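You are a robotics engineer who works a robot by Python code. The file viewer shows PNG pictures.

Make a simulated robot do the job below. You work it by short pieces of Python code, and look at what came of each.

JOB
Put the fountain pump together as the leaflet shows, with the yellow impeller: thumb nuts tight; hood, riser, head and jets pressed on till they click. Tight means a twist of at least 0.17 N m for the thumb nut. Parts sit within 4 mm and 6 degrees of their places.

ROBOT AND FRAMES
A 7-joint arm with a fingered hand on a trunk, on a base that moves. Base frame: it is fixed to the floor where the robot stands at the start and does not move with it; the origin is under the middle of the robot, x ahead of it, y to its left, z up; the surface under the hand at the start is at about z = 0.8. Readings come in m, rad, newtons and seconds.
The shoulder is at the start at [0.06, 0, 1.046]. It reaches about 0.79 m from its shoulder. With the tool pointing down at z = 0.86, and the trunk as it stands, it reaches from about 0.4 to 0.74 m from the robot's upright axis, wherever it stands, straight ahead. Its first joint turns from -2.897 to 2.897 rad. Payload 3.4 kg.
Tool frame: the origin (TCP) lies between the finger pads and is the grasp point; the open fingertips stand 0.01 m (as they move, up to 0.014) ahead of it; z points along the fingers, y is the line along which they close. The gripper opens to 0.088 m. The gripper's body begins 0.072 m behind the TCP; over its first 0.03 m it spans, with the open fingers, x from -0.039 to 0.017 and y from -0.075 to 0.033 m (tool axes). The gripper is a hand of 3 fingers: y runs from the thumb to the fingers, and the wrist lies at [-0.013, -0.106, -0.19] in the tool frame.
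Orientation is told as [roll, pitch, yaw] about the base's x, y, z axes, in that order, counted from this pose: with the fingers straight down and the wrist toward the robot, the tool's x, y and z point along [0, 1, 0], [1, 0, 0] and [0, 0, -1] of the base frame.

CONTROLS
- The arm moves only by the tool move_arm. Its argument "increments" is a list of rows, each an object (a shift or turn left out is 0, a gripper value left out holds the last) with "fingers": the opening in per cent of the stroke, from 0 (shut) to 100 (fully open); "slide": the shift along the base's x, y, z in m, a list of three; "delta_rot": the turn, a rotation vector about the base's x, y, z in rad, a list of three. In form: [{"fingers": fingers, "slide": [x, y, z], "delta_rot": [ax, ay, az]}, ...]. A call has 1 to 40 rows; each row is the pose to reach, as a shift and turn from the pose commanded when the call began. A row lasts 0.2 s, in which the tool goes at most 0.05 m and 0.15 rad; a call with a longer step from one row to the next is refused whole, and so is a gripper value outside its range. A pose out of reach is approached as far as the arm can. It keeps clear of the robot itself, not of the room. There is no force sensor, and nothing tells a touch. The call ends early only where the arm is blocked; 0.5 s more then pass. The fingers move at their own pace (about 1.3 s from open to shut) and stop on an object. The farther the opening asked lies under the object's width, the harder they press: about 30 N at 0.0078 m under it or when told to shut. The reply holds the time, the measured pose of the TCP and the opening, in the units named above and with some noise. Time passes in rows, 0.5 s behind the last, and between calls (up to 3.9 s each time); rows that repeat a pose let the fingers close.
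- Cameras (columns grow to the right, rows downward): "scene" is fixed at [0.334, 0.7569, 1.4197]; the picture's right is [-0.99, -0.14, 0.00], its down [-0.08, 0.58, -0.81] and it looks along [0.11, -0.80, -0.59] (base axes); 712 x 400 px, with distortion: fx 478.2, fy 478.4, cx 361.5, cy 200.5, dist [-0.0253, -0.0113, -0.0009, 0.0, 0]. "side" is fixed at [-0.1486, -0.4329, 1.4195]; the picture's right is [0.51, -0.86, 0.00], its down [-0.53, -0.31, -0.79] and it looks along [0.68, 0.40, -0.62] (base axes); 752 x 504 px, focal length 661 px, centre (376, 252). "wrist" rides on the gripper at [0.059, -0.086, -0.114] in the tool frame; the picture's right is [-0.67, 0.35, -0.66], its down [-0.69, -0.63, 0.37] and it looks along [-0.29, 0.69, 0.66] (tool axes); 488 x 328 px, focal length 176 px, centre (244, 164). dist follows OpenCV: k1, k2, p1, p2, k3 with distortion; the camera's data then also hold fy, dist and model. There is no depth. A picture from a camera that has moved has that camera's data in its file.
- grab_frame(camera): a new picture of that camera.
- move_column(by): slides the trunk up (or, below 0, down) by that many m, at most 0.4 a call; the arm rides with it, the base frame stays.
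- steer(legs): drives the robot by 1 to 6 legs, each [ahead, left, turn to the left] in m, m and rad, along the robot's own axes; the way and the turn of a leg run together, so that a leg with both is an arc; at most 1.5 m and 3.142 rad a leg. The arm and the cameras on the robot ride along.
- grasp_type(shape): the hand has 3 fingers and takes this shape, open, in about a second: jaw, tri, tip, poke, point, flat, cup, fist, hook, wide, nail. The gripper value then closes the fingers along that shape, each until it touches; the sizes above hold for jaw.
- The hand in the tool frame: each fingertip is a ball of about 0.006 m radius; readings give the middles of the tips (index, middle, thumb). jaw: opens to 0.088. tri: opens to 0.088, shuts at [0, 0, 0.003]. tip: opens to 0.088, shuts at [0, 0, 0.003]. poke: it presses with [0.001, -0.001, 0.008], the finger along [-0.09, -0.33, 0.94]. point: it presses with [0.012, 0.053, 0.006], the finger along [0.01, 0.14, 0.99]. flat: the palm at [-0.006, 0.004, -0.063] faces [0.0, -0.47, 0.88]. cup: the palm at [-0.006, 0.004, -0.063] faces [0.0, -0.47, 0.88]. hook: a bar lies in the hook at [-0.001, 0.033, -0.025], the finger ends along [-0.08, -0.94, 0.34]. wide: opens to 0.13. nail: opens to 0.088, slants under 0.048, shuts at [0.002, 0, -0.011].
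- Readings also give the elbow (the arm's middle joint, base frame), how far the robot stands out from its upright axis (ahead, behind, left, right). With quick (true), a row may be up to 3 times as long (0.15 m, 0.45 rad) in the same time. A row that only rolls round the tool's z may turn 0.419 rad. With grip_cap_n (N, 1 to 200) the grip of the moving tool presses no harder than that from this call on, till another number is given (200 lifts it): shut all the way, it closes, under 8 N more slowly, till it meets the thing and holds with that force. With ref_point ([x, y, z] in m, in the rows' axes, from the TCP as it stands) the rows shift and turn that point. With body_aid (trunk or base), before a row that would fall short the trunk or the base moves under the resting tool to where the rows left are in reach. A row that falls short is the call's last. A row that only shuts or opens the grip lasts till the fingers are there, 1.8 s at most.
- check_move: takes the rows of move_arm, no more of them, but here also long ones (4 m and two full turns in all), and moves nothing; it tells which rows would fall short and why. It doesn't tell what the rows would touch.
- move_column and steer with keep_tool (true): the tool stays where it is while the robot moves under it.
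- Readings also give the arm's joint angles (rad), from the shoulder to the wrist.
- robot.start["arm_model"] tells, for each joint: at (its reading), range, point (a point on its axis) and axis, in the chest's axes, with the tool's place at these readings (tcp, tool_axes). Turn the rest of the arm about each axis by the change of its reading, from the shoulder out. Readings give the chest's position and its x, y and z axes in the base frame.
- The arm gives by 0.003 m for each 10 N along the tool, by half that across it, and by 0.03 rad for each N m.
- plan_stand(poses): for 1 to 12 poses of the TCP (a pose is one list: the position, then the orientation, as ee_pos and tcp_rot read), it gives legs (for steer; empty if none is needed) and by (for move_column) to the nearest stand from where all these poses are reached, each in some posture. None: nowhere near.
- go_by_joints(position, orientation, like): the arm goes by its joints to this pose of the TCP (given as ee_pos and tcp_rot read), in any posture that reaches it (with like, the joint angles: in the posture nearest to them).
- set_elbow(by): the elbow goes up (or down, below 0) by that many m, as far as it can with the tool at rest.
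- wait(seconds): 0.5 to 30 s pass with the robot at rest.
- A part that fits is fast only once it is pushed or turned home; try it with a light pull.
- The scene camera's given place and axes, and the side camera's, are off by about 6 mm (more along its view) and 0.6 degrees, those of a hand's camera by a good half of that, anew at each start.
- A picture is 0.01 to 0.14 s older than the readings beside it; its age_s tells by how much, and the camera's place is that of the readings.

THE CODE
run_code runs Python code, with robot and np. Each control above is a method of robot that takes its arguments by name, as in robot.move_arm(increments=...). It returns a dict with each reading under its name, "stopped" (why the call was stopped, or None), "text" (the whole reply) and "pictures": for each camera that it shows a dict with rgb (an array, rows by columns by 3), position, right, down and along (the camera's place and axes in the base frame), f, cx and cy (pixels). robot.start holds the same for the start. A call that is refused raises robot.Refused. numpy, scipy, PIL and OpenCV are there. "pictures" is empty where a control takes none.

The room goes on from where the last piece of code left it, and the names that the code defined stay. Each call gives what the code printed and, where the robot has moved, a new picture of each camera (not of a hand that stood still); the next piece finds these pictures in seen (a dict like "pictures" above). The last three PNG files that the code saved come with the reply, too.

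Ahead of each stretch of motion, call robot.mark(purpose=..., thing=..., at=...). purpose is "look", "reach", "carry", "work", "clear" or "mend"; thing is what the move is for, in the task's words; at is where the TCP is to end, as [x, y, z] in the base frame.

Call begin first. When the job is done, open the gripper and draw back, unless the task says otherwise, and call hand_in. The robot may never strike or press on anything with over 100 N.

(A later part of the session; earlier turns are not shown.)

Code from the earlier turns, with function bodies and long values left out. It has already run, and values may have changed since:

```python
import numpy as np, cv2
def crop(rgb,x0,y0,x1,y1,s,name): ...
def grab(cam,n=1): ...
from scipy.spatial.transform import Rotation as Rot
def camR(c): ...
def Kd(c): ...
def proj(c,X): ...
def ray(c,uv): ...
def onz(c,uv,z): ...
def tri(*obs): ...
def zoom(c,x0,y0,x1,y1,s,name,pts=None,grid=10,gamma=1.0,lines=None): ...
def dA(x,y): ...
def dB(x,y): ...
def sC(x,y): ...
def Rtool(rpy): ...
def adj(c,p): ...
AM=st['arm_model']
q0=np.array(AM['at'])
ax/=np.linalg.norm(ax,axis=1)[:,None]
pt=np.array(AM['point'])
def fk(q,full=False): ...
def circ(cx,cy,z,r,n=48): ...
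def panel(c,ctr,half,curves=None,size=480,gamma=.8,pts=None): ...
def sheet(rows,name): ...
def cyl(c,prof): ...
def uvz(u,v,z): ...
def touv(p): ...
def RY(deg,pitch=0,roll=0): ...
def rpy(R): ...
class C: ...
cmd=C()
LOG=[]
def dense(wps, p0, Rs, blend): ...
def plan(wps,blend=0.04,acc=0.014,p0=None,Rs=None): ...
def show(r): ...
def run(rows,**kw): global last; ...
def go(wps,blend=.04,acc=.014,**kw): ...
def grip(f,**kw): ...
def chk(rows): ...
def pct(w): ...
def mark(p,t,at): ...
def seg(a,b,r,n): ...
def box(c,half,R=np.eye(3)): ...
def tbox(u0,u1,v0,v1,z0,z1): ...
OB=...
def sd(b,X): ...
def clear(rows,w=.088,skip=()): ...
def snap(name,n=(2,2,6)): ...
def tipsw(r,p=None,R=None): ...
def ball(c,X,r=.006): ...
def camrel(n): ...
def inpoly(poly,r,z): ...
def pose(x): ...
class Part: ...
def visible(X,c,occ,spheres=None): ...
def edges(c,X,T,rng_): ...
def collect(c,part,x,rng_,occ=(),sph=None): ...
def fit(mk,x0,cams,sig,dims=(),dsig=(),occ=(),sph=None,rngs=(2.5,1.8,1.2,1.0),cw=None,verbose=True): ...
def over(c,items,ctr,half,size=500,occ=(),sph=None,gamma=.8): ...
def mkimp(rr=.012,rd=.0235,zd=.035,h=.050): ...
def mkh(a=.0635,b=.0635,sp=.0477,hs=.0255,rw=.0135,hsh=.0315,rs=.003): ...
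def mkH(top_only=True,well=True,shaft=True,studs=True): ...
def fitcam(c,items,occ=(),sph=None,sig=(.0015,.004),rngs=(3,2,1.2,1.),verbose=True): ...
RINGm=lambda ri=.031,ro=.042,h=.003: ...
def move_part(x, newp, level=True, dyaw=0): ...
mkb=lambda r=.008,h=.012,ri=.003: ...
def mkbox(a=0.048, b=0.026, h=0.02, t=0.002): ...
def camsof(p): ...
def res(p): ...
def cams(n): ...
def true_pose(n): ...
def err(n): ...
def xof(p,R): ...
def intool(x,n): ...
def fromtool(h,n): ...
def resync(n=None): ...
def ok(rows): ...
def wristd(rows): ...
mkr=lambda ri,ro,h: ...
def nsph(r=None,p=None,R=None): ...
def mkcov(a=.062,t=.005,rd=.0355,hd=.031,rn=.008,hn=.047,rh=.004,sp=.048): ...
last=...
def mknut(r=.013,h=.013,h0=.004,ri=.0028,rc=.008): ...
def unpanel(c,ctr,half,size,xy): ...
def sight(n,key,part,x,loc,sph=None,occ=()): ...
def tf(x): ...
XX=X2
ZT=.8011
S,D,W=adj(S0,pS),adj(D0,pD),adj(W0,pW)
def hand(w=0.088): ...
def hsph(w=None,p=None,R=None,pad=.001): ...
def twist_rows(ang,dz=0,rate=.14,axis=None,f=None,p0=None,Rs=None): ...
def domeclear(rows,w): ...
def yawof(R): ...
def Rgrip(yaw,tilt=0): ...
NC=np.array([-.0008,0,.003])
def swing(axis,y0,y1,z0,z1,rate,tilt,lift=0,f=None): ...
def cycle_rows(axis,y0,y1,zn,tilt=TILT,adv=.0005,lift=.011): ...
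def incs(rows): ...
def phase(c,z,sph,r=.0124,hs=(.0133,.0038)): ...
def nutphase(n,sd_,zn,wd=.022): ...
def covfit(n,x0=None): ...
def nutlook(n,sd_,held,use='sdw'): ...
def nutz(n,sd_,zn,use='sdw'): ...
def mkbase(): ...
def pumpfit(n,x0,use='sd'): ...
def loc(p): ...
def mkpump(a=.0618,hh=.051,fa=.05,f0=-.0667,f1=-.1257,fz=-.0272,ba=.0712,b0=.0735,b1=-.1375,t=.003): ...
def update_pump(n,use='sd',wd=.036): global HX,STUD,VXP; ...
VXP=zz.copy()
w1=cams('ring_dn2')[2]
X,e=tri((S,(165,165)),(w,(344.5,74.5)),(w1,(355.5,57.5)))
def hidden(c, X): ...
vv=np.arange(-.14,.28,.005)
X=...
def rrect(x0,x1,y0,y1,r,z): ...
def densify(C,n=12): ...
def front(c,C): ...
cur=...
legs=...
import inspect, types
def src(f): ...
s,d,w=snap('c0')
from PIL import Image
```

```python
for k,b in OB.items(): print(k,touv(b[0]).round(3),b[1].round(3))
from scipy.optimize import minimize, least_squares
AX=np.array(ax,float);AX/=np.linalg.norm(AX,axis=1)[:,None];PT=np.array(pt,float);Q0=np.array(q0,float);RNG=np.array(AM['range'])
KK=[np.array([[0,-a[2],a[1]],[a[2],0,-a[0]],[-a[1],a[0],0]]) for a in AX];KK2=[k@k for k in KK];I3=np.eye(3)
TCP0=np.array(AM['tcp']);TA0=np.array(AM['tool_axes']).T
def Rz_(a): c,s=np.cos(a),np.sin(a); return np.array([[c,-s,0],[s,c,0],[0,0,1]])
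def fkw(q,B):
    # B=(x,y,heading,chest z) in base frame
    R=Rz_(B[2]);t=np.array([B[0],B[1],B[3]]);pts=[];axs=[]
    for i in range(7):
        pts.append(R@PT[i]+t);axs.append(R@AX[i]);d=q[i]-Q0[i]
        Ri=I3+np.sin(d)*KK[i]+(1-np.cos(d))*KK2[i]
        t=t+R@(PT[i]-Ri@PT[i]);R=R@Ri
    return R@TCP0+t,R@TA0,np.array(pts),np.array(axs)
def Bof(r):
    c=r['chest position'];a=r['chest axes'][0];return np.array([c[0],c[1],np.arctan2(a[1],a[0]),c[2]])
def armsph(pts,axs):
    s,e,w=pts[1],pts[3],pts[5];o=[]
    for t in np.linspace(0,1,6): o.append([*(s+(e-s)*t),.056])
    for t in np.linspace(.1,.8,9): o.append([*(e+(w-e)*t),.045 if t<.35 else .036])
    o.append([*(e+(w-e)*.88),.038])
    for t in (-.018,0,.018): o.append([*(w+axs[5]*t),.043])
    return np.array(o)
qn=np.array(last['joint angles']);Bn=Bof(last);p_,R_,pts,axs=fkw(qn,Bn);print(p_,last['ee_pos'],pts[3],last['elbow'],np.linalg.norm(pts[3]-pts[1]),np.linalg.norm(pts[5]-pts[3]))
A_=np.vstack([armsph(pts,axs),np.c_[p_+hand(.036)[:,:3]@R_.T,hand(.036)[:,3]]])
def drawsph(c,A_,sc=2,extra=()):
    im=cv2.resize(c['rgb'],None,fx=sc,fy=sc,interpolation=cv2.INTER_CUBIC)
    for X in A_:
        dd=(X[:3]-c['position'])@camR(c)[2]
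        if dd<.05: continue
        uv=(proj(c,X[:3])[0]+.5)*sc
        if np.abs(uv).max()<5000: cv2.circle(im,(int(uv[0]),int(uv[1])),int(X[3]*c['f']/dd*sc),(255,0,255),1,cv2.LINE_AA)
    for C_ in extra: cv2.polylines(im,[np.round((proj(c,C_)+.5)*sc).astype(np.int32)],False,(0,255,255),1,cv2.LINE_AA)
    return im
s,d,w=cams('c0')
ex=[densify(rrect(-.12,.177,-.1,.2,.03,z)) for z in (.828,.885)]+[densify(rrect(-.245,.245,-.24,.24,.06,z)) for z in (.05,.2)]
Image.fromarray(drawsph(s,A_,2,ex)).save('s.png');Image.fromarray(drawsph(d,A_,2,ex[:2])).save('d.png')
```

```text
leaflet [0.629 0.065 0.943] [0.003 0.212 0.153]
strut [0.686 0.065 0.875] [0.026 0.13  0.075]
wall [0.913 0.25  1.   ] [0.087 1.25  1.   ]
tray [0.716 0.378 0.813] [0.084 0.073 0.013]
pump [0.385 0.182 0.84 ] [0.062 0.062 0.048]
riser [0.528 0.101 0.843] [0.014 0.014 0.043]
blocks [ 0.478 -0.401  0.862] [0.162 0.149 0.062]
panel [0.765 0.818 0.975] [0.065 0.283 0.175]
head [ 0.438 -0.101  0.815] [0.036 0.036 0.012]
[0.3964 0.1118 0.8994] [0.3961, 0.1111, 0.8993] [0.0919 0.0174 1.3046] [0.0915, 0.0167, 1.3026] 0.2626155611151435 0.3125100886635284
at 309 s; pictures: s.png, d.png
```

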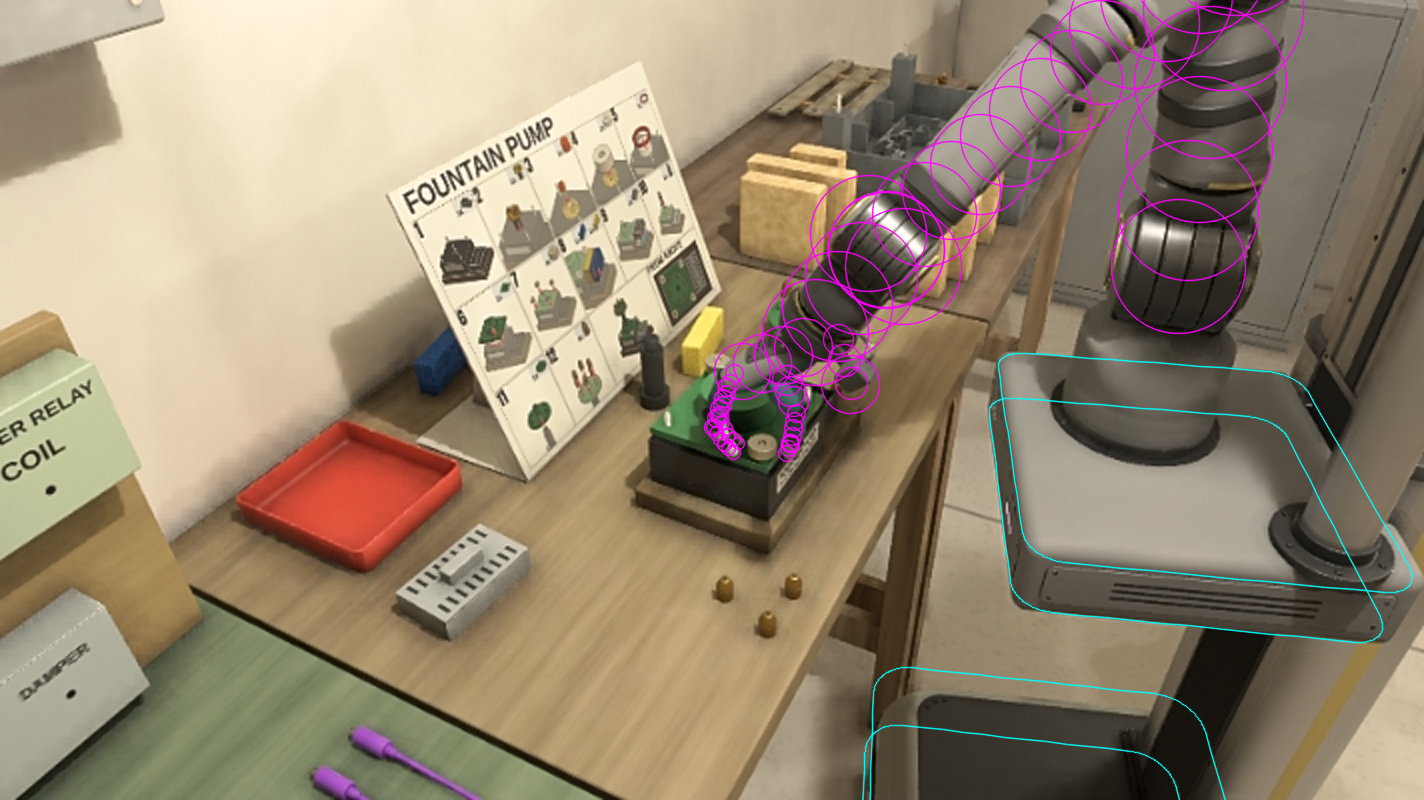

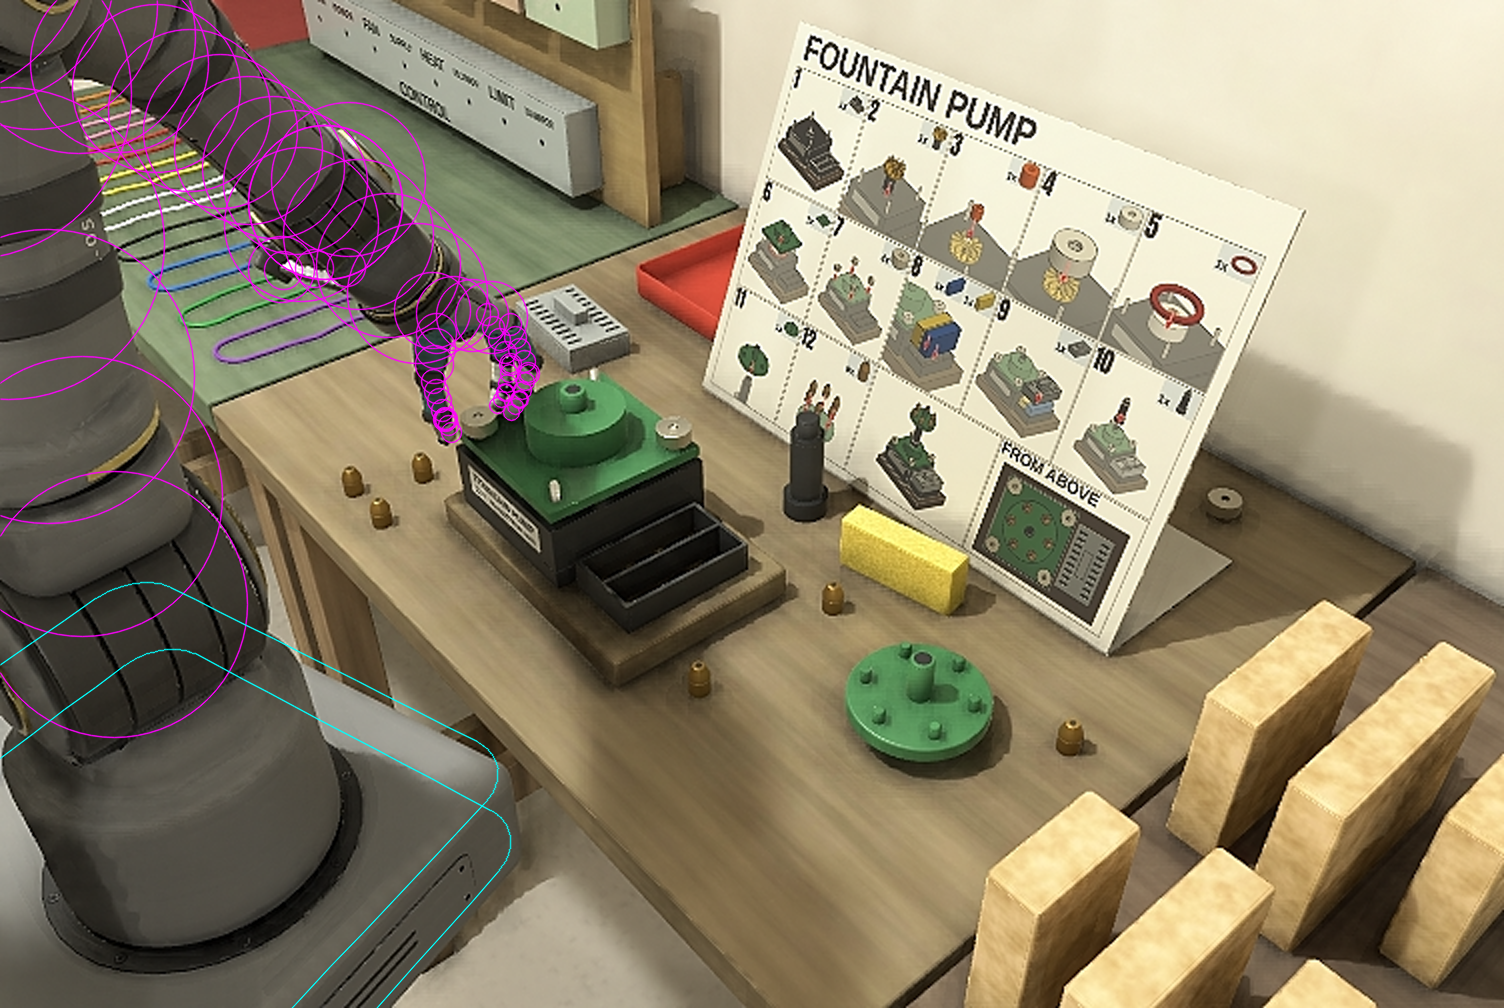

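```python
OB['ysp']=tbox(.515,.548,-.055,.04,.8,.843)
OB['bplate']=tbox(.57,.717,-.145,.278,.8,.805)
OB['nozzle']=box([VXP[0],VXP[1],.905],[.034,.034,.024])
OB['head']=tbox(.393,.483,-.146,-.056,.8,.857)
LEGS=[tbox(.265,.31,-.29,-.176,0,.8),tbox(.265,.31,.47,.56,0,.8),tbox(.3,.8,-.28,-.185,0,.8),tbox(.3,.8,.48,.55,0,.8)]
THr=np.radians(-19)
def Buv(u,v,h,z): p=uvz(u,v,0); return np.array([p[0],p[1],THr+np.radians(h),z])
def baseclear(B,cr=.05):
    Rb=Rz_(B[2]);o=[]
    for L in LEGS[:2]:
        cs=np.array([L[0]+L[2]@(L[1]*[i,j,0]) for i in (-1,0,1) for j in (-1,0,1)]);Y=(cs-[B[0],B[1],0])@Rb
        q=np.abs(Y[:,:2])-[.245-cr,.238-cr];o.append((np.linalg.norm(np.maximum(q,0),axis=1)+np.minimum(q.max(1),0)-cr).min())
    for L in LEGS:
        cs=np.array([[i*(.245-cr),j*(.238-cr),.1] for i in (-1,1) for j in (-1,1)])@Rb.T+[B[0],B[1],0]
        o.append((sd(L,cs)-cr).min())
    return np.array(o)
PLP=np.array([[x,y,z] for x,y in [(x,y) for x in (.167,) for y in np.linspace(-.09,.19,9)]+[(x,y) for x in np.linspace(-.11,.167,8) for y in (-.09,.19)] for z in (.838,)])
def platclear(B):
    X=(PLP+[0,0,B[3]-1.0442])@Rz_(B[2]).T+[B[0],B[1],0]
    return np.array([(sd(OB[k],X)-.01).min() for k in ('pump','nozzle','blocks','riser','head','leaflet')])
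ARMOB=['leaflet','strut','wall','blocks','tray','panel','pump','nozzle','riser','head','ysp']
HS=hand(.04)
def allclear(q,B,H=HS,names=False):
    p,R,pts,axs=fkw(q,B);A=np.vstack([armsph(pts,axs),np.c_[p+H[:,:3]@R.T,H[:,3]]])
    o=[sd(OB[k],A[:,:3])-A[:,3] for k in ARMOB]
    if names: return {k:(round(x.min(),3),int(x.argmin())) for k,x in zip(ARMOB,o) if x.min()<.05},round((A[:,2]-A[:,3]).min()-ZT,4)
    return p,R,A,o
def Rtl(psi,roll,pitch=0):
    # psi: yaw of tool y from +u (deg); roll about tool y; pitch as Rgrip tilt
    return Rgrip(psi-19,pitch)@Rot.from_rotvec([0,np.radians(roll),0]).as_matrix()
def ik(p,R,B,qs,sw=None):
    def f(q):
        a,b,pts,_=fkw(q,B);r=np.r_[a-p,Rot.from_matrix(b@R.T).as_rotvec()*.3,(q-qs)*1e-4]
        return r if sw is None else np.r_[r,(pts[3]-sw)*3e-3]
    o=least_squares(f,np.clip(qs,RNG[:,0]+1e-3,RNG[:,1]-1e-3),bounds=(RNG[:,0],RNG[:,1]));return o.x,np.linalg.norm(o.fun[:6])
def optstand(tg,B0,qs,rollmax,fixB=False,zmax=1.11,pitch=(-3,6),wmax=.562,bcl=.025,free_v=False,cl0=.012):
    # x: q7,u,v,h,z,margin
    def parts(x):
        B=Buv(x[7],x[8],np.degrees(x[9]),x[10]);p,R,A,o=allclear(x[:7],B);return B,p,R,A,o
    ca={}
    def ev(x):
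        k=x.tobytes()
        if k not in ca:
            if len(ca)>200: ca.clear()
            B,p,R,A,o=parts(x);pts=fkw(x[:7],B)[2]
            m=cl0 if free_v else x[11];t=uvz(tg[0],x[11],tg[2]) if free_v else uvz(*tg)
            pit=np.degrees(np.arcsin(-R[2,1]));ro=np.degrees(np.arctan2(abs(R[2,0]),-R[2,2]))
            big=A[:,3]>.0095
            ine=np.r_[o[0]-m,[y.min()-m for y in o[1:]],baseclear(B)-bcl,platclear(B)-.02,(pit-pitch[0])/100,(pitch[1]-pit)/100,(rollmax-ro)/100,wmax-np.linalg.norm(pts[5]-pts[1]),(A[big,2]-A[big,3]).min()-ZT-.006]
            ca[k]=(p+R@NC-t,ine,pit,ro)
        return ca[k]
    x0=np.r_[qs,B0[0],B0[1],np.radians(B0[2]),B0[3],tg[1] if free_v else 0]
    bd=[(a+.12,b-.12) for a,b in RNG]+([(x0[i],x0[i]) for i in (7,8,9)] if fixB else [(-.2,.3),(-.5,.4),(-1.4,1.4)])+[(1.045,zmax),(-.3,.4)]
    sg=-1 if free_v!='left' else 1
    o=minimize(lambda x:sg*x[11],x0,jac=lambda x:sg*np.eye(12)[11],bounds=bd,constraints=[dict(type='eq',fun=lambda x:ev(x)[0]),dict(type='ineq',fun=lambda x:ev(x)[1])],method='SLSQP',options=dict(maxiter=150,ftol=1e-6))
    x=o.x;B,p,R,A,_=parts(x);e=ev(x);pts=fkw(x[:7],B)[2]
    return dict(val=x[11],viol=max(np.abs(e[0]).max(),-e[1].min()),stand=np.r_[x[7:9],np.degrees(x[9]),x[10]].round(3),psi=round(yawof(R)+19,0),pit=round(e[2],1),roll=round(e[3]*np.sign(R[2,0]),0),wrist=touv(pts[5]).round(3),elbow=touv(pts[3]).round(3),q=x[:7].round(2),B=B,R=R,p=p)
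def prn(o): print({k:(np.round(v,4) if k in('val','viol') else v) for k,v in o.items() if k not in('B','R','p')})
import time;t0=time.time()
tg=(.762,-.103,ZT+.008)
for B0 in [(0,-.2,0,1.08),(.12,.07,-10,1.1),(.08,.03,-45,1.1)]:
    B=Buv(*B0);R=Rtl(20,20);q_,e=ik(uvz(*tg),R,B,np.array([0.3,1.0,0,.7,0,.5,-1.5]))
    for rm in (5,20,35):
        prn(optstand(tg,B0,q_,rm))
    print(time.time()-t0)
```

```text
{'val': np.float64(-0.0249), 'viol': np.float64(0.0), 'stand': array([ 0.102,  0.033, 30.258,  1.071]), 'psi': np.float64(-19.0), 'pit': np.float64(5.6), 'roll': np.float64(-0.0), 'wrist': array([ 0.677, -0.085,  1.011]), 'elbow': array([ 0.382, -0.06 ,  1.113]), 'q': array([ 1.11,  1.31,  0.71,  0.88,  2.1 , -0.65, -2.64])}
{'val': np.float64(-0.0276), 'viol': np.float64(0.0), 'stand': array([ 0.096,  0.045, 18.19 ,  1.075]), 'psi': np.float64(-30.0), 'pit': np.float64(4.3), 'roll': np.float64(-17.0), 'wrist': array([ 0.705, -0.018,  1.004]), 'elbow': array([0.412, 0.024, 1.104]), 'q': array([ 0.47,  1.33,  0.02,  0.67, -0.66,  0.77,  0.66])}
{'val': np.float64(-0.0426), 'viol': np.float64(0.0), 'stand': array([ 0.129,  0.115, 13.881,  1.11 ]), 'psi': np.float64(-78.0), 'pit': np.float64(6.0), 'roll': np.float64(30.0), 'wrist': array([ 0.639, -0.039,  0.98 ]), 'elbow': array([ 0.403, -0.003,  1.182]), 'q': array([ 0.84,  1.17,  0.37,  1.29,  1.42, -0.42, -0.59])}
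19.62857174873352
{'val': np.float64(-0.043), 'viol': np.float64(0.0), 'stand': array([ 0.142,  0.06 , 18.335,  1.11 ]), 'psi': np.float64(-17.0), 'pit': np.float64(-3.0), 'roll': np.float64(-4.0), 'wrist': array([ 0.652, -0.067,  0.997]), 'elbow': array([ 0.396, -0.082,  1.176]), 'q': array([-2.05, -1.22, -2.45,  1.36, -1.83,  0.43,  1.22])}
{'val': np.float64(-0.0132), 'viol': np.float64(0.0), 'stand': array([ 0.14 ,  0.059, 19.901,  1.045]), 'psi': np.float64(-0.0), 'pit': np.float64(5.9), 'roll': np.float64(20.0), 'wrist': array([ 0.674, -0.18 ,  0.996]), 'elbow': array([ 0.384, -0.101,  1.082]), 'q': array([-1.92, -1.35, -2.25,  0.89,  2.74, -0.77,  2.81])}
{'val': np.float64(-0.0495), 'viol': np.float64(0.0), 'stand': array([ 0.119,  0.096, -2.839,  1.068]), 'psi': np.float64(-1.0), 'pit': np.float64(5.0), 'roll': np.float64(-35.0), 'wrist': array([ 0.672, -0.001,  0.982]), 'elbow': array([0.432, 0.155, 1.107]), 'q': array([ 2.74, -1.35,  2.18,  1.22,  1.03,  0.32, -0.84])}
27.760118007659912
{'val': np.float64(-0.0439), 'viol': np.float64(0.0), 'stand': array([  0.098,   0.18 , -18.129,   1.045]), 'psi': np.float64(-1.0), 'pit': np.float64(-3.0), 'roll': np.float64(-4.0), 'wrist': array([ 0.646, -0.099,  0.997]), 'elbow': array([0.362, 0.002, 1.077]), 'q': array([-2.72, -1.35, -2.45,  0.74,  2.61, -0.54,  2.75])}
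{'val': np.float64(0.2329), 'viol': np.float64(0.5888), 'stand': array([  0.132,   0.134, -80.214,   1.11 ]), 'psi': np.float64(183.0), 'pit': np.float64(-3.0), 'roll': np.float64(-52.0), 'wrist': array([ 0.227, -0.15 ,  1.218]), 'elbow': array([0.187, 0.123, 1.365]), 'q': array([-2.56,  0.34, -2.45,  2.45,  2.74, -1.88, -1.7 ])}
{'val': np.float64(-0.032), 'viol': np.float64(0.0), 'stand': array([  0.075,   0.131, -18.067,   1.045]), 'psi': np.float64(20.0), 'pit': np.float64(-3.0), 'roll': np.float64(-27.0), 'wrist': array([ 0.628, -0.071,  0.981]), 'elbow': array([ 0.341, -0.038,  1.1  ]), 'q': array([-2.74, -1.26, -2.42,  1.02,  2.03, -0.3 ,  2.88])}
36.309908628463745
at 309 s; pictures: none, as the robot has not moved
```

```python
fr=[]
for h in range(-75,61,5):
    for v in np.arange(-.45,.36,.01):
        # the farthest u reachable by driving straight in
        best=None
        for u in np.arange(-.1,.3,.005):
            B=Buv(u,v,h,1.11)
            if baseclear(B).min()<.02 or platclear(B).min()<.02: break
            best=u
        if best is not None: fr.append((best+.0605*np.cos(np.radians(h)),v+.0605*np.sin(np.radians(h)),best,v,h))
fr=np.array(fr);FR=[]
for v in np.arange(-.4,.36,.02):
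    m=fr[np.abs(fr[:,1]-v)<.01]
    if len(m): k=m[m[:,0].argmax()];FR.append(k);print(k.round(3))
FR=np.array(FR)
```

```text
[ 0.097 -0.41   0.045 -0.44  30.   ]
[ 0.082 -0.39   0.03  -0.42  30.   ]
[ 0.072 -0.37   0.02  -0.4   30.   ]
[ 0.067 -0.349  0.01  -0.37  20.   ]
[ 0.06  -0.325  0.    -0.33   5.   ]
[ 0.06  -0.305  0.    -0.31   5.   ]
[ 0.056 -0.29  -0.005 -0.29   0.   ]
[ 0.056 -0.27  -0.005 -0.27   0.   ]
[ 0.056 -0.25  -0.005 -0.25   0.   ]
[ 0.056 -0.23  -0.005 -0.23   0.   ]
[ 0.056 -0.21  -0.005 -0.21   0.   ]
[ 0.056 -0.19  -0.005 -0.19   0.   ]
[ 0.06  -0.165  0.    -0.16  -5.   ]
[  0.065  -0.131   0.005  -0.12  -10.   ]
[  0.068  -0.116   0.01   -0.1   -15.   ]
[  0.077  -0.09    0.025  -0.06  -30.   ]
[  0.087  -0.07    0.035  -0.04  -30.   ]
[  0.1    -0.055   0.05   -0.02  -35.   ]
[  0.118  -0.033   0.075   0.01  -45.   ]
[  0.138  -0.013   0.095   0.03  -45.   ]
[  0.149  -0.006   0.11    0.04  -50.   ]
[  0.14    0.01    0.105   0.06  -55.   ]
[ 0.131  0.049  0.085  0.01  40.   ]
[ 0.17   0.066  0.115  0.04  25.   ]
[ 0.197  0.081  0.14   0.06  20.   ]
[ 0.193  0.096  0.135  0.08  15.   ]
[0.19  0.115 0.13  0.11  5.   ]
[0.186 0.13  0.125 0.13  0.   ]
[0.186 0.15  0.125 0.15  0.   ]
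[0.186 0.17  0.125 0.17  0.   ]
[0.186 0.19  0.125 0.19  0.   ]
[0.186 0.21  0.125 0.21  0.   ]
[ 0.185  0.232  0.155  0.18  60.   ]
[ 0.205  0.262  0.175  0.21  60.   ]
[ 0.195  0.272  0.165  0.22  60.   ]
[ 0.16   0.292  0.13   0.24  60.   ]
[ 0.133  0.313  0.09   0.27  45.   ]
[ 0.113  0.333  0.07   0.29  45.   ]
at 309 s; pictures: none, as the robot has not moved
```

```python
LU,LF=.2626,.3125;WO=np.array([-.013,-.106,-.19])
def sdall(X,keys=ARMOB): return np.min([sd(OB[k],X) for k in keys],axis=0)
def armopts(W,SHs,sws=np.radians(np.arange(-120,121,15)),wmax=.565):
    # returns best clearance per shoulder and the swivel
    D_=W-SHs;L=np.linalg.norm(D_,axis=1);okk=(L<wmax)&(L>.24)
    if not okk.any(): return None
    S_=SHs[okk];D_=D_[okk];L=L[okk];n=D_/L[:,None];a=(LU**2-LF**2+L**2)/(2*L);h=np.sqrt(LU**2-a**2)
    up=np.array([0,0,1.])-n*n[:,2:3];up/=np.linalg.norm(up,axis=1)[:,None];rt=np.cross(n,up)
    E_=S_[:,None]+(n*a[:,None])[:,None]+h[:,None,None]*(np.cos(sws)[None,:,None]*up[:,None]+np.sin(sws)[None,:,None]*rt[:,None])
    ts=np.array([0,.15,.3,.42,.54,.66,.78,.88]);rs=np.array([.056,.045,.045,.036,.036,.036,.036,.038])
    X=E_[:,:,None]+(W-E_)[:,:,None]*ts[None,None,:,None]
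    c=(sdall(X.reshape(-1,3),['leaflet','blocks','nozzle','riser','tray','panel','wall']).reshape(X.shape[:3])-rs).min(2)
    return np.where(okk)[0],c,E_
SHs=np.array([uvz(k[0],k[1],z) for k in FR for z in (1.06,1.11)]);SHi=[(k,z) for k in FR for z in (1.06,1.11)]
def search(tg,psis,rolls,pitch=5,H=HS,nc=NC,floor=True):
    out=[]
    for psi in psis:
        for ro in rolls:
            R=Rtl(psi,ro,pitch);p=uvz(*tg)-R@nc;X=p+H[:,:3]@R.T;ch=(sdall(X)-H[:,3]).min();W=p+R@WO
            ch=min(ch,sdall(W[None])[0]-.05)
            big=H[:,3]>.0095
            if (X[big,2]-H[big,3]).min()<ZT+.003 or ch<0: continue
            a=armopts(W,SHs)
            if a is None: continue
            idx,c,E_=a;i,j=np.unravel_index(c.argmax(),c.shape)
            out.append((min(ch,c[i,j]),ch,c[i,j],psi,ro,*touv(W),*touv(SHs[idx[i]]),-120+15*j))
    return np.array(sorted(out,reverse=True))
np.set_printoptions(linewidth=200,suppress=True)
o=search((.762,-.103,ZT+.008),range(-40,121,10),range(-60,61,10))
for r_ in (0,10,20,30,40,50):
    m=o[np.abs(o[:,4])==r_]
    print(r_);print(m[:3].round(3))
for v in (-.06,-.04,-.02,0,.02,.04):
    o=search((.765,v,ZT+.008),range(-60,121,10),range(-90,91,10))
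    print(v,o[:2].round(3))
```

```text
0
[]
10
[]
20
[[ -0.015   0.     -0.015  80.    -20.      0.693  -0.182   1.003   0.197   0.081   1.06   90.   ]]
30
[[  0.013   0.014   0.013   0.     30.      0.67   -0.21    0.979   0.197   0.081   1.06   90.   ]
 [  0.002   0.002   0.003  90.    -30.      0.676  -0.193   0.991   0.149  -0.006   1.06   90.   ]
 [ -0.028   0.001  -0.028 -40.    -30.      0.748   0.021   0.991   0.197   0.081   1.06   30.   ]]
40
[[  0.005   0.005   0.022 100.    -40.      0.665  -0.214   0.973   0.149  -0.006   1.06   90.   ]]
50
[]
-0.06 [[  0.002   0.004   0.002   0.     40.      0.672  -0.193   0.958   0.149  -0.006   1.06   90.   ]
 [  0.002   0.002   0.012 -10.     50.      0.644  -0.197   0.933   0.149  -0.006   1.06   90.   ]]
-0.04 [[  0.      0.      0.008 -10.     60.      0.638  -0.194   0.904   0.149  -0.006   1.06   90.   ]
 [ -0.002   0.007  -0.002   0.     50.      0.669  -0.196   0.933   0.197   0.081   1.06   75.   ]]
-0.02 [[ -0.025   0.003  -0.025 -50.    -20.      0.749   0.084   1.003   0.197   0.081   1.06    0.   ]
 [ -0.031   0.002  -0.031 -40.    -30.      0.751   0.104   0.991   0.197   0.081   1.06  -15.   ]]
0 [[ -0.025   0.003  -0.025 -50.    -20.      0.749   0.104   1.003   0.197   0.081   1.11  -15.   ]
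 [ -0.031   0.002  -0.031 -40.    -30.      0.751   0.124   0.991   0.197   0.081   1.06  -15.   ]]
0.02 [[ -0.025   0.003  -0.025 -50.    -20.      0.749   0.124   1.003   0.197   0.081   1.11  -30.   ]
 [ -0.031   0.002  -0.031 -40.    -30.      0.751   0.144   0.991   0.197   0.081   1.06  -30.   ]]
0.04 [[ -0.025   0.003  -0.025 -50.    -20.      0.749   0.144   1.003   0.193   0.096   1.06  -15.   ]
 [ -0.031   0.002  -0.031 -40.    -30.      0.751   0.164   0.991   0.205   0.262   1.06   30.   ]]
at 309 s; pictures: none, as the robot has not moved
```

```python
seenk=set()
for p_,R_,r in LOG:
    k=(r['shape'],round(r['gripper_width'],2))
    if k not in seenk: seenk.add(k);print(r['shape'],r['gripper_width'],r['fingertips'])
res_=[]
for pit in (-10,-5,0,5):
    o=search((.762,-.103,ZT+.009),range(-20,121,5),list(range(-45,-14,5))+list(range(15,56,5)),pitch=pit)
    res_.append(np.c_[o,np.full(len(o),pit)])
res_=np.vstack(res_);res_=res_[np.argsort(-res_[:,0])]
for r_ in (20,25,30,35,40,45):
    m=res_[np.abs(res_[:,4])==r_]
    print(r_);print(m[:4].round(3))
```

```text
jaw 0.0654 [[0.0049, 0.0385, 0.0028], [-0.0091, 0.039, 0.0026], [-0.0006, -0.0405, 0.0026]]
jaw 0.0389 [[0.0049, 0.0254, 0.0027], [-0.0082, 0.0235, 0.0034], [0.0003, -0.0281, 0.0022]]
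jaw 0.0531 [[0.0044, 0.0319, 0.0044], [-0.0093, 0.0323, 0.0042], [-0.0004, -0.0342, 0.0031]]
jaw 0.0325 [[0.0053, 0.022, 0.0029], [-0.0087, 0.0219, 0.0032], [0.0006, -0.0224, 0.0018]]
jaw 0.0177 [[0.0054, 0.0151, 0.0043], [-0.0094, 0.0122, 0.0034], [-0.0004, -0.0175, 0.0032]]
jaw 0.0076 [[0.005, 0.005, 0.0033], [-0.0086, 0.0076, 0.0036], [-0.0001, -0.0135, 0.0017]]
jaw 0.0753 [[0.0049, 0.0429, 0.0034], [-0.0101, 0.0426, 0.0043], [-0.0001, -0.0445, 0.0026]]
jaw 0.0574 [[0.0053, 0.0406, 0.005], [-0.0094, 0.0302, 0.0029], [-0.0001, -0.0287, 0.0029]]
nail 0.0236 [[0.0018, 0.0156, -0.0117], [-0.0076, -0.0036, -0.0397], [0.0013, -0.0187, -0.0121]]
nail 0.012 [[0.004, 0.0106, -0.0107], [-0.0079, -0.0035, -0.0398], [0.0027, -0.0121, -0.0118]]
nail 0.0801 [[-0.0003, 0.048, 0.0023], [-0.0077, -0.0039, -0.0402], [-0.0002, -0.0508, 0.0015]]
20
[[  0.006   0.006   0.022  70.    -20.      0.664  -0.213   0.974   0.149  -0.006   1.06   90.    -10.   ]
 [  0.005   0.005   0.008  10.     20.      0.671  -0.198   0.987   0.149  -0.006   1.06   90.      0.   ]
 [  0.004   0.004   0.019  15.     20.      0.665  -0.209   0.977   0.149  -0.006   1.06   90.     -5.   ]
 [  0.003   0.003   0.016  10.     20.      0.656  -0.2     0.977   0.149  -0.006   1.06   90.     -5.   ]]
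25
[[  0.012   0.013   0.012  80.    -25.      0.672  -0.21    0.98    0.197   0.081   1.06   90.     -5.   ]
 [  0.01    0.01    0.016   5.     25.      0.664  -0.205   0.98    0.149  -0.006   1.06   90.      0.   ]
 [  0.01    0.01    0.026  75.    -25.      0.659  -0.216   0.969   0.149  -0.006   1.06   90.    -10.   ]
 [  0.007   0.007   0.015  75.    -25.      0.663  -0.202   0.98    0.149  -0.006   1.06   90.     -5.   ]]
30
[[  0.013   0.014   0.013   0.     30.      0.67   -0.21    0.98    0.197   0.081   1.06   90.      5.   ]
 [  0.012   0.012   0.023   0.     30.      0.656  -0.21    0.971   0.149  -0.006   1.06   90.      0.   ]
 [  0.012   0.012   0.02    5.     30.      0.666  -0.219   0.971   0.197   0.081   1.06   90.      0.   ]
 [  0.01    0.01    0.024  85.    -30.      0.666  -0.216   0.973   0.149  -0.006   1.06   90.     -5.   ]]
35
[[  0.011   0.011   0.026  -5.     35.      0.659  -0.215   0.97    0.149  -0.006   1.06   90.      5.   ]
 [  0.009   0.009   0.022 -10.     35.      0.65   -0.206   0.97    0.149  -0.006   1.06   75.      5.   ]
 [  0.007   0.007   0.027  85.    -35.      0.651  -0.214   0.965   0.149  -0.006   1.06   75.     -5.   ]
 [  0.006   0.006   0.026 -10.     35.      0.637  -0.203   0.961   0.149  -0.006   1.06   75.      0.   ]]
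40
[[  0.006   0.006   0.028 -15.     40.      0.637  -0.208   0.959   0.149  -0.006   1.06   60.      5.   ]
 [  0.005   0.005   0.027  95.    -40.      0.657  -0.219   0.966   0.149  -0.006   1.06   45.      0.   ]
 [  0.005   0.005   0.022 100.    -40.      0.665  -0.214   0.974   0.149  -0.006   1.06   90.      5.   ]
 [  0.004   0.004   0.028 -15.     40.      0.625  -0.204   0.95    0.149  -0.006   1.11   45.      0.   ]]
45
[[  0.004   0.004   0.027 100.    -45.      0.652  -0.217   0.964   0.149  -0.006   1.06   45.      5.   ]
 [  0.002   0.002   0.028  90.    -45.      0.634  -0.209   0.955   0.149  -0.006   1.06   45.      0.   ]
 [  0.001   0.001   0.026  95.    -45.      0.643  -0.207   0.964   0.149  -0.006   1.06   75.      5.   ]
 [  0.001   0.001   0.028 -20.     45.      0.613  -0.203   0.938   0.138  -0.013   1.06   15.      0.   ]]
at 309 s; pictures: none, as the robot has not moved
```

```python
zs=[r['chest position'][2] for _,_,r in LOG];print('chest z range',min(zs),max(zs))
for i,(p_,R_,r) in enumerate(LOG):
    if i%3==0 or i<12: print(i,np.round(r['ee_pos'],2),round(yawof(R_)),r['joint angles'],round(r['chest position'][2],3))
r=robot.check_move(increments=[dict(slide=[0,0,.1]),dict(slide=[.1,-.3,.1])]);print(r)
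```

```text
chest z range 1.0426 1.0466
0 [0.63 0.12 0.89] -20 [0.052, 0.834, 0.536, 1.325, -1.15, 0.796, 1.318] 1.044
1 [0.64 0.11 0.85] -20 [0.017, 0.929, 0.468, 1.299, -1.208, 0.723, 1.384] 1.044
2 [0.64 0.11 0.85] -20 [0.017, 0.929, 0.468, 1.299, -1.208, 0.723, 1.384] 1.044
3 [0.43 0.05 0.96] -20 [0.41, -0.14, 0.642, 2.306, -0.611, 0.476, 1.082] 1.047
4 [0.43 0.05 0.94] -20 [0.454, -0.124, 0.698, 2.37, -0.764, 0.408, 1.255] 1.047
5 [0.43 0.05 0.89] -20 [0.475, 0.105, 0.759, 2.412, -1.414, 0.435, 1.881] 1.047
6 [0.43 0.05 0.89] -20 [0.475, 0.103, 0.757, 2.414, -1.415, 0.433, 1.883] 1.047
7 [ 0.38 -0.15  0.84] 5 [-0.194, 0.382, -0.878, 2.403, 1.721, 0.674, -2.208] 1.046
8 [ 0.38 -0.14  0.81] 5 [-0.148, 0.524, -0.803, 2.398, 1.915, 0.744, -2.347] 1.046
9 [ 0.38 -0.14  0.81] 5 [-0.148, 0.522, -0.803, 2.398, 1.915, 0.745, -2.347] 1.046
10 [0.43 0.05 0.92] -20 [0.59, -0.038, 0.852, 2.377, -0.962, 0.398, 1.445] 1.047
11 [0.43 0.05 0.91] -20 [0.585, 0.024, 0.86, 2.381, -1.126, 0.414, 1.6] 1.047
12 [0.43 0.05 0.9 ] -20 [0.571, 0.063, 0.853, 2.386, -1.227, 0.426, 1.693] 1.047
15 [ 0.28 -0.26  0.85] 5 [-0.85, -0.716, -1.927, 2.271, -0.112, 0.398, -1.241] 1.044
18 [0.43 0.05 0.93] -20 [0.113, -0.045, 0.379, 2.367, -0.918, 0.429, 1.388] 1.044
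21 [0.43 0.05 0.89] -20 [0.101, 0.086, 0.375, 2.398, -1.3, 0.398, 1.775] 1.044
24 [0.51 0.16 0.81] -20 [-0.236, 0.677, 0.291, 1.861, -1.435, 0.62, 1.998] 1.044
27 [0.48 0.17 0.8 ] -20 [-0.286, 0.66, 0.297, 1.965, -1.524, 0.639, 2.171] 1.044
30 [0.39 0.06 0.91] -20 [0.035, -0.101, 0.365, 2.519, -1.08, 0.403, 1.63] 1.043
33 [0.39 0.06 0.89] -32 [0.049, -0.035, 0.414, 2.531, -1.293, 0.431, 2.121] 1.043
36 [0.46 0.31 0.82] -20 [-0.48, 0.836, 0.473, 1.576, -1.281, 0.967, 1.997] 1.044
39 [0.43 0.05 0.92] -20 [0.148, -0.038, 0.41, 2.379, -0.965, 0.412, 1.443] 1.044
42 [0.43 0.05 0.9 ] -21 [0.145, 0.033, 0.417, 2.4, -1.206, 0.398, 1.696] 1.043
45 [ 0.29 -0.11  0.81] 100 [-1.555, -0.812, -2.164, 2.135, -0.246, 1.014, -2.183] 1.044
48 [ 0.45 -0.02  0.91] 65 [-1.934, -0.628, -2.068, 1.939, 0.127, 0.75, -1.494] 1.044
51 [ 0.45 -0.01  0.9 ] -35 [-2.361, -0.211, -2.208, 2.286, -1.3, 0.595, 1.787] 1.045
54 [ 0.45 -0.02  0.9 ] -98 [-2.517, -0.67, -2.124, 1.829, -1.051, 1.461, 2.494] 1.046
57 [ 0.45 -0.01  0.9 ] -112 [-2.56, -0.728, -2.159, 1.731, -0.967, 1.555, 2.658] 1.045
60 [ 0.45 -0.01  0.9 ] -112 [-2.536, -0.768, -2.115, 1.724, -1.005, 1.583, 2.683] 1.046
63 [ 0.45 -0.01  0.9 ] -112 [-2.532, -0.766, -2.114, 1.73, -1.002, 1.58, 2.683] 1.045
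66 [ 0.45 -0.02  0.9 ] 60 [-1.752, -1.216, -1.592, 1.979, -0.942, 0.922, -0.623] 1.046
69 [ 0.27 -0.16  0.83] 75 [-1.04, -1.152, -1.759, 2.234, -0.726, 1.079, -1.539] 1.044
72 [0.4  0.11 0.92] 160 [-2.431, -1.15, -1.686, 1.655, -0.637, 1.623, -1.934] 1.043
75 [0.4  0.11 0.9 ] -10 [-1.19, 0.0, -0.766, 2.395, -0.853, 0.4, 1.333] 1.046
78 [0.39 0.11 0.9 ] -8 [-1.265, -0.002, -0.853, 2.4, -0.848, 0.374, 1.286] 1.046
81 [0.4  0.11 0.9 ] -8 [-1.29, 0.005, -0.871, 2.398, -0.853, 0.375, 1.3] 1.045
84 [0.4  0.11 0.9 ] -8 [-1.365, 0.01, -0.946, 2.398, -0.853, 0.37, 1.304] 1.044
{'stopped': None, 'text': 'every row is in reach\nfingertips at the last pose, as now bent (base frame): [[0.52, -0.188, 0.994], [0.518, -0.203, 0.994], [0.47, -0.188, 1.0]]', 'every row is in reach': '', 'fingertips at the last pose, as now bent (base frame)': [[0.52, -0.188, 0.994], [0.518, -0.203, 0.994], [0.47, -0.188, 1.0]], 'pictures': {}}
at 309 s; pictures: scene, wrist, side
```

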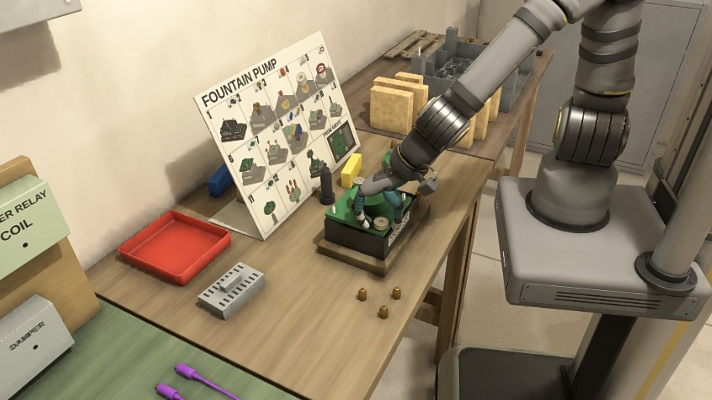

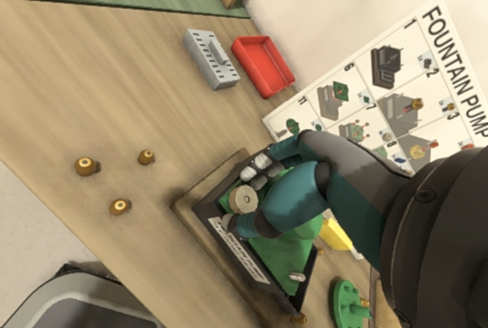

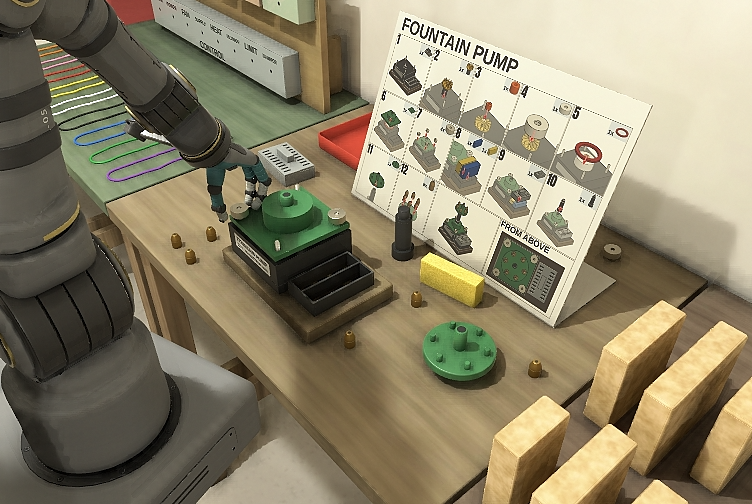

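```python
def elbow_of(S_,W,sw):
    D_=W-S_;L=np.linalg.norm(D_);n=D_/L;Lc=min(L,.574);a=(LU**2-LF**2+Lc**2)/(2*Lc);h=np.sqrt(max(LU**2-a**2,0))
    up=np.array([0,0,1.])-n*n[2];up/=np.linalg.norm(up);return S_+n*a+h*(np.cos(sw)*up+np.sin(sw)*np.cross(n,up)),L
TS=np.array([0,.15,.3,.42,.54,.66,.78,.88,1]);RS=np.array([.056,.045,.045,.036,.036,.036,.036,.038,.05])
def hand2(w):
    H=hand(w).copy();H[H[:,3]>.04,3]=.039;return H
def posecl(p,R,S_,sw,H,det=False):
    W=p+R@WO;E_,L=elbow_of(S_,W,sw);X=np.vstack([E_+(W-E_)*TS[:,None],p+H[:,:3]@R.T]);r=np.r_[RS,H[:,3]]
    if det: return L,{k:(round(float((sd(OB[k],X)-r).min()),3),int((sd(OB[k],X)-r).argmin())-9) for k in ARMOB if (sd(OB[k],X)-r).min()<.04}
    return L,sdall(X)-r
H2=hand2(.045);print(len(H2))
B2=np.array([.148,.008,0,1.075]);S2=np.array([B2[0]+.0605,B2[1],B2[3]]);print('base',baseclear(B2).round(3),'plat',platclear(B2).round(3),touv(S2))
N3=uvz(.762,-.103,ZT+.009);out=[]
for pit in (-10,-7,-4,0,3):
    for psi in range(-15,111,3):
        for ro in list(range(-44,-17,2))+list(range(18,46,2)):
            R=Rtl(psi,ro,pit);p=N3-R@NC
            if np.linalg.norm(p+R@WO-S2)>.562: continue
            L,c=posecl(p,R,S2,np.radians(50),H2);out.append((c.min(),L,psi,ro,pit))
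out=np.array(sorted(out,reverse=True))
for sel in (out[:,3]>0,out[:,3]<0):
    for k in out[sel][:8]:
        R=Rtl(*k[2:]);print(k.round(3),posecl(N3-R@NC,R,S2,np.radians(50),H2,True)[1])
```

```text
48
base [0.023 0.123 0.088 0.123 0.076 0.137] plat [0.022 0.065 0.25  0.193 0.097 0.249] [0.1945 0.0754 1.075 ]
[ 0.014  0.555 -3.    32.     3.   ] {'leaflet': (0.015, -1), 'strut': (0.023, 47), 'wall': (0.014, 7), 'blocks': (0.016, -1)}
[ 0.013  0.559  0.    30.     3.   ] {'leaflet': (0.013, -2), 'strut': (0.023, 47), 'wall': (0.013, 7), 'blocks': (0.021, -1)}
[ 0.013  0.56   3.    30.     0.   ] {'leaflet': (0.013, 47), 'strut': (0.027, 47), 'wall': (0.014, 19), 'blocks': (0.013, -1)}
[ 0.013  0.556  3.    28.     0.   ] {'leaflet': (0.013, 47), 'strut': (0.022, 47), 'wall': (0.014, 19), 'blocks': (0.019, -1)}
[ 0.012  0.552  0.    30.     0.   ] {'leaflet': (0.012, 47), 'strut': (0.022, 47), 'wall': (0.015, 19), 'blocks': (0.014, -1)}
[ 0.012  0.56   6.    26.     0.   ] {'leaflet': (0.012, -2), 'strut': (0.022, 47), 'wall': (0.013, 19), 'blocks': (0.023, -1)}
[ 0.012  0.55  -6.    34.     3.   ] {'leaflet': (0.014, -1), 'strut': (0.023, 47), 'wall': (0.015, 7), 'blocks': (0.012, -1)}
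[ 0.011  0.548 -3.    32.     0.   ] {'leaflet': (0.012, 47), 'strut': (0.022, 47), 'wall': (0.015, 7), 'blocks': (0.011, -1)}
[  0.014   0.559  78.    -26.     -7.   ] {'leaflet': (0.015, -2), 'strut': (0.014, 36), 'blocks': (0.018, -1)}
[  0.013   0.561  81.    -28.     -7.   ] {'leaflet': (0.018, -2), 'strut': (0.013, 36), 'blocks': (0.014, -1)}
[  0.012   0.554  78.    -28.     -7.   ] {'leaflet': (0.015, -1), 'strut': (0.012, 36), 'blocks': (0.015, -1)}
[  0.011   0.561  75.    -24.    -10.   ] {'leaflet': (0.014, 47), 'strut': (0.017, 11), 'blocks': (0.011, -1)}
[  0.011   0.557  75.    -24.     -7.   ] {'leaflet': (0.011, 47), 'strut': (0.015, 36), 'blocks': (0.022, -1)}
[  0.011   0.556  81.    -30.     -7.   ] {'leaflet': (0.018, -2), 'strut': (0.011, 36), 'blocks': (0.011, -1)}
[  0.01    0.557  81.    -28.     -4.   ] {'leaflet': (0.011, -2), 'strut': (0.01, 36), 'blocks': (0.024, -1)}
[  0.01    0.549  78.    -30.     -7.   ] {'leaflet': (0.012, -1), 'strut': (0.01, 36), 'blocks': (0.013, -1)}
at 309 s; pictures: none, as the robot has not moved
```

```python
def P6(x): return uvz(*x[:3]),Rtl(x[3],x[4],x[5])
SC=np.array([1,1,1,.0035,.0035,.0035])
def optpath(xa,xb,S_,H,K=10,sw=np.radians(45),cl=.025,Lmax=.558,via=None,freeA=None):
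    xa=np.array(xa,float);xb=np.array(xb,float)
    if via is None: X=np.linspace(xa,xb,K+2)
    else:
        Vv=np.array([xa]+list(via)+[xb],float);tt=np.r_[0,np.cumsum(np.linalg.norm(np.diff(Vv*SC,axis=0),axis=1))];X=np.array([np.interp(np.linspace(0,tt[-1],K+2),tt,Vv[:,i]) for i in range(6)]).T
    def pen(x):
        p,R=P6(x);L,c=posecl(p,R,S_,sw,H);zl=(p[2]+H[:,:3]@R[2]-H[:,3]).min()
        return np.array([np.linalg.norm(np.maximum(cl-c,0)),max(L-Lmax,0)*3,max(ZT+.02-zl,0)])
    def f(y):
        Y=np.vstack([xa,y.reshape(K,6)/SC,xb]);Ys=Y*SC
        return np.r_[(np.diff(Ys,axis=0)*.25).ravel(),(np.diff(Ys,2,axis=0)*.6).ravel(),np.concatenate([pen(x) for x in Y[1:-1]])*1.5]
    from scipy.sparse import lil_matrix
    sp=lil_matrix((6*(K+1)+6*K+3*K,6*K))
    for k in range(K):
        for j in range(6):
            for i in (k,k+1): sp[6*i+j,6*k+j]=1
            for i in (k-1,k,k+1):
                if 0<=i<K: sp[6*(K+1)+6*i+j,6*k+j]=1
            sp[12*K+6+3*k:12*K+9+3*k,6*k+j]=1
    o=least_squares(f,(X[1:-1]*SC).ravel(),jac_sparsity=sp,max_nfev=80,diff_step=None)
    return np.vstack([xa,o.x.reshape(K,6)/SC,xb])
G3=np.array([78,-26,-7.]);R3=Rtl(*G3);p3=N3-R3@NC
xh=np.r_[touv(p3)+[-.003,-.004,.026],G3]
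PA=optpath([.50,-.17,.97,45,-10,0],xh,S2,H2,via=[[.6,-.2,.9,60,-26,-7],[.70,-.185,.87,70,-28,-7]])
for x in PA: print(x.round(3),posecl(*P6(x),S2,np.radians(45),H2,True))
```

```text
[  0.5   -0.17   0.97  45.   -10.     0.  ] (np.float64(0.38416897722996246), {})
[  0.521  -0.183   0.964  46.819 -10.916  -1.674] (np.float64(0.4060213793274152), {})
[  0.544  -0.196   0.96   48.122 -11.347  -3.597] (np.float64(0.43054436739618956), {})
[  0.573  -0.206   0.957  48.729 -11.072  -5.74 ] (np.float64(0.4583703386245582), {'blocks': (0.03, 24)})
[  0.61   -0.21    0.952  49.084 -10.4    -7.636] (np.float64(0.487739539109959), {'leaflet': (0.022, 7), 'blocks': (0.023, 24)})
[  0.65   -0.205   0.939  50.368 -10.323  -8.485] (np.float64(0.5130053372251936), {'leaflet': (0.021, 8), 'blocks': (0.021, 24)})
[  0.679  -0.196   0.915  54.132 -12.109  -8.374] (np.float64(0.5285775890220585), {'leaflet': (0.024, 36), 'blocks': (0.027, 30)})
[  0.698  -0.183   0.892  58.983 -14.794  -7.751] (np.float64(0.5371372132694465), {'leaflet': (0.03, 36), 'blocks': (0.039, 40)})
[  0.714  -0.168   0.874  64.039 -17.571  -7.179] (np.float64(0.5428720843588494), {'leaflet': (0.032, 40), 'blocks': (0.026, 47)})
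[  0.729  -0.15    0.861  68.948 -20.203  -6.962] (np.float64(0.54815014751203), {'leaflet': (0.025, 40), 'strut': (0.039, 7), 'blocks': (0.024, 47)})
[  0.744  -0.13    0.849  73.741 -22.871  -7.122] (np.float64(0.5537007239164178), {'leaflet': (0.024, 41), 'strut': (0.028, 8), 'blocks': (0.032, 47)})
[  0.757  -0.107   0.838  78.    -26.     -7.   ] (np.float64(0.554615913843014), {'leaflet': (0.016, 47), 'strut': (0.015, 11), 'blocks': (0.036, -1)})
at 309 s; pictures: none, as the robot has not moved
```

```python
def boxlines(b):
    L=[]
    for k in range(3):
        i,j=(k+1)%3,(k+2)%3
        for a in (1,-1):
            for c in (1,-1):
                p=np.zeros(3);p[i]=a;p[j]=c;e=np.zeros(3);e[k]=1
                L.append(b[0]+(np.linspace(p-e,p+e,12)*b[1])@b[2].T)
    return L
s,d,w=cams('c0')
ex=sum([boxlines(OB[k]) for k in ('leaflet','strut','blocks','bplate')],[])
Image.fromarray(drawsph(d,[],2,ex)[:,600:]).save('d.png');Image.fromarray(drawsph(s,[],3,ex)[100:900,500:1700]).save('s.png')
def jac(q,B):
    p,R,pts,axs=fkw(q,B);return p,R,np.vstack([np.cross(axs,p-pts).T,axs.T])
def simq(q,B,rows,sub=4):
    q=np.array(q,float);out=[];p0,R0_,_=jac(q,B)
    for p1,R1,_ in rows:
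        rv=Rot.from_matrix(R1@R0_.T).as_rotvec()
        for t in np.linspace(0,1,sub+1)[1:]:
            pt_=p0+(p1-p0)*t;Rt_=Rot.from_rotvec(rv*t).as_matrix()@R0_
            for it in range(4):
                p,R,J=jac(q,B);e=np.r_[pt_-p,Rot.from_matrix(Rt_@R.T).as_rotvec()*.3];J=J*np.array([1,1,1,.3,.3,.3])[:,None]
                q=q+J.T@np.linalg.solve(J@J.T+1e-5*np.eye(6),e)
        out.append(q.copy());p0,R0_=p1,R1
    return np.array(out)
def ikall(p,R,B,sw,n=40):
    S_=np.array([B[0]+.0605*np.cos(B[2]),B[1]+.0605*np.sin(B[2]),B[3]]);E_,L=elbow_of(S_,p+R@WO,np.radians(sw));sol=[];rs=np.random.RandomState(0)
    for i in range(n):
        q,e=ik(p,R,B,rs.uniform(RNG[:,0],RNG[:,1])*.8,E_)
        if e<1e-3 and np.linalg.norm(fkw(q,B)[2][3]-E_)<.02 and not any(np.abs(q-s_).max()<.3 for s_ in sol): sol.append(q)
    return sol
pA,RA=P6(PA[0])
rowsA=[(*P6(x),None) for x in PA[1:]]+[(p3,R3,None)]
for sw in (0,20,45):
    for q in ikall(pA,RA,B2,sw,25):
        if q[1]<0: continue
        qs=simq(q,B2,rowsA);print(sw,q.round(2),'->',qs[-1].round(2),'lim',np.minimum(qs-RNG[:,0],RNG[:,1]-qs).min().round(2),'elbow',touv(fkw(qs[-1],B2)[2][3]).round(3),allclear(qs[-1],B2,H2,True))
```

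```text
0 [ 1.32  0.28  0.04  1.93  0.78  1.05 -2.24] -> [ 0.97  1.37  0.22  0.72  0.75  1.11 -2.46] lim 0.55 elbow [ 0.41  -0.074  1.094] ({'leaflet': (np.float64(0.011), 15), 'strut': (np.float64(0.014), 55), 'wall': (np.float64(0.045), 31), 'blocks': (np.float64(0.009), 16)}, np.float64(-0.0008))
0 [ 1.02  0.29 -0.29  1.93  0.87  1.1  -2.3 ] -> [ 0.87  1.36 -0.03  0.72  1.02  1.17 -2.51] lim 0.49 elbow [ 0.419 -0.059  1.096] ({'leaflet': (np.float64(0.009), 15), 'strut': (np.float64(0.014), 55), 'wall': (np.float64(0.045), 31), 'blocks': (np.float64(0.009), 16)}, np.float64(-0.0008))
0 [ 1.13  0.28 -0.17  1.93 -2.31 -1.08  0.86] -> [ 0.9   1.36  0.06  0.72 -2.22 -1.14  0.65] lim 0.59 elbow [ 0.416 -0.065  1.096] ({'leaflet': (np.float64(0.01), 15), 'strut': (np.float64(0.014), 55), 'wall': (np.float64(0.045), 31), 'blocks': (np.float64(0.009), 18)}, np.float64(-0.0008))
20 [ 2.09  0.42  0.92  1.93  0.42  0.91 -1.99] -> [ 1.16  1.48  0.8   0.72  0.1   1.03 -2.26] lim 0.58 elbow [ 0.389 -0.101  1.075] ({'leaflet': (np.float64(0.015), 15), 'strut': (np.float64(0.014), 55), 'wall': (np.float64(0.045), 31), 'blocks': (np.float64(0.007), 16)}, np.float64(-0.0008))
45 [ 2.37  0.79  1.38  1.93 -0.16  0.86 -1.55] -> [ 1.25  1.6   1.17  0.72 -0.35  1.04 -2.12] lim 0.46 elbow [ 0.378 -0.111  1.053] ({'leaflet': (np.float64(0.016), 18), 'strut': (np.float64(0.014), 55), 'wall': (np.float64(0.045), 31), 'blocks': (np.float64(0.007), 16)}, np.float64(-0.0008))
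at 309 s; pictures: d.png, s.png
```

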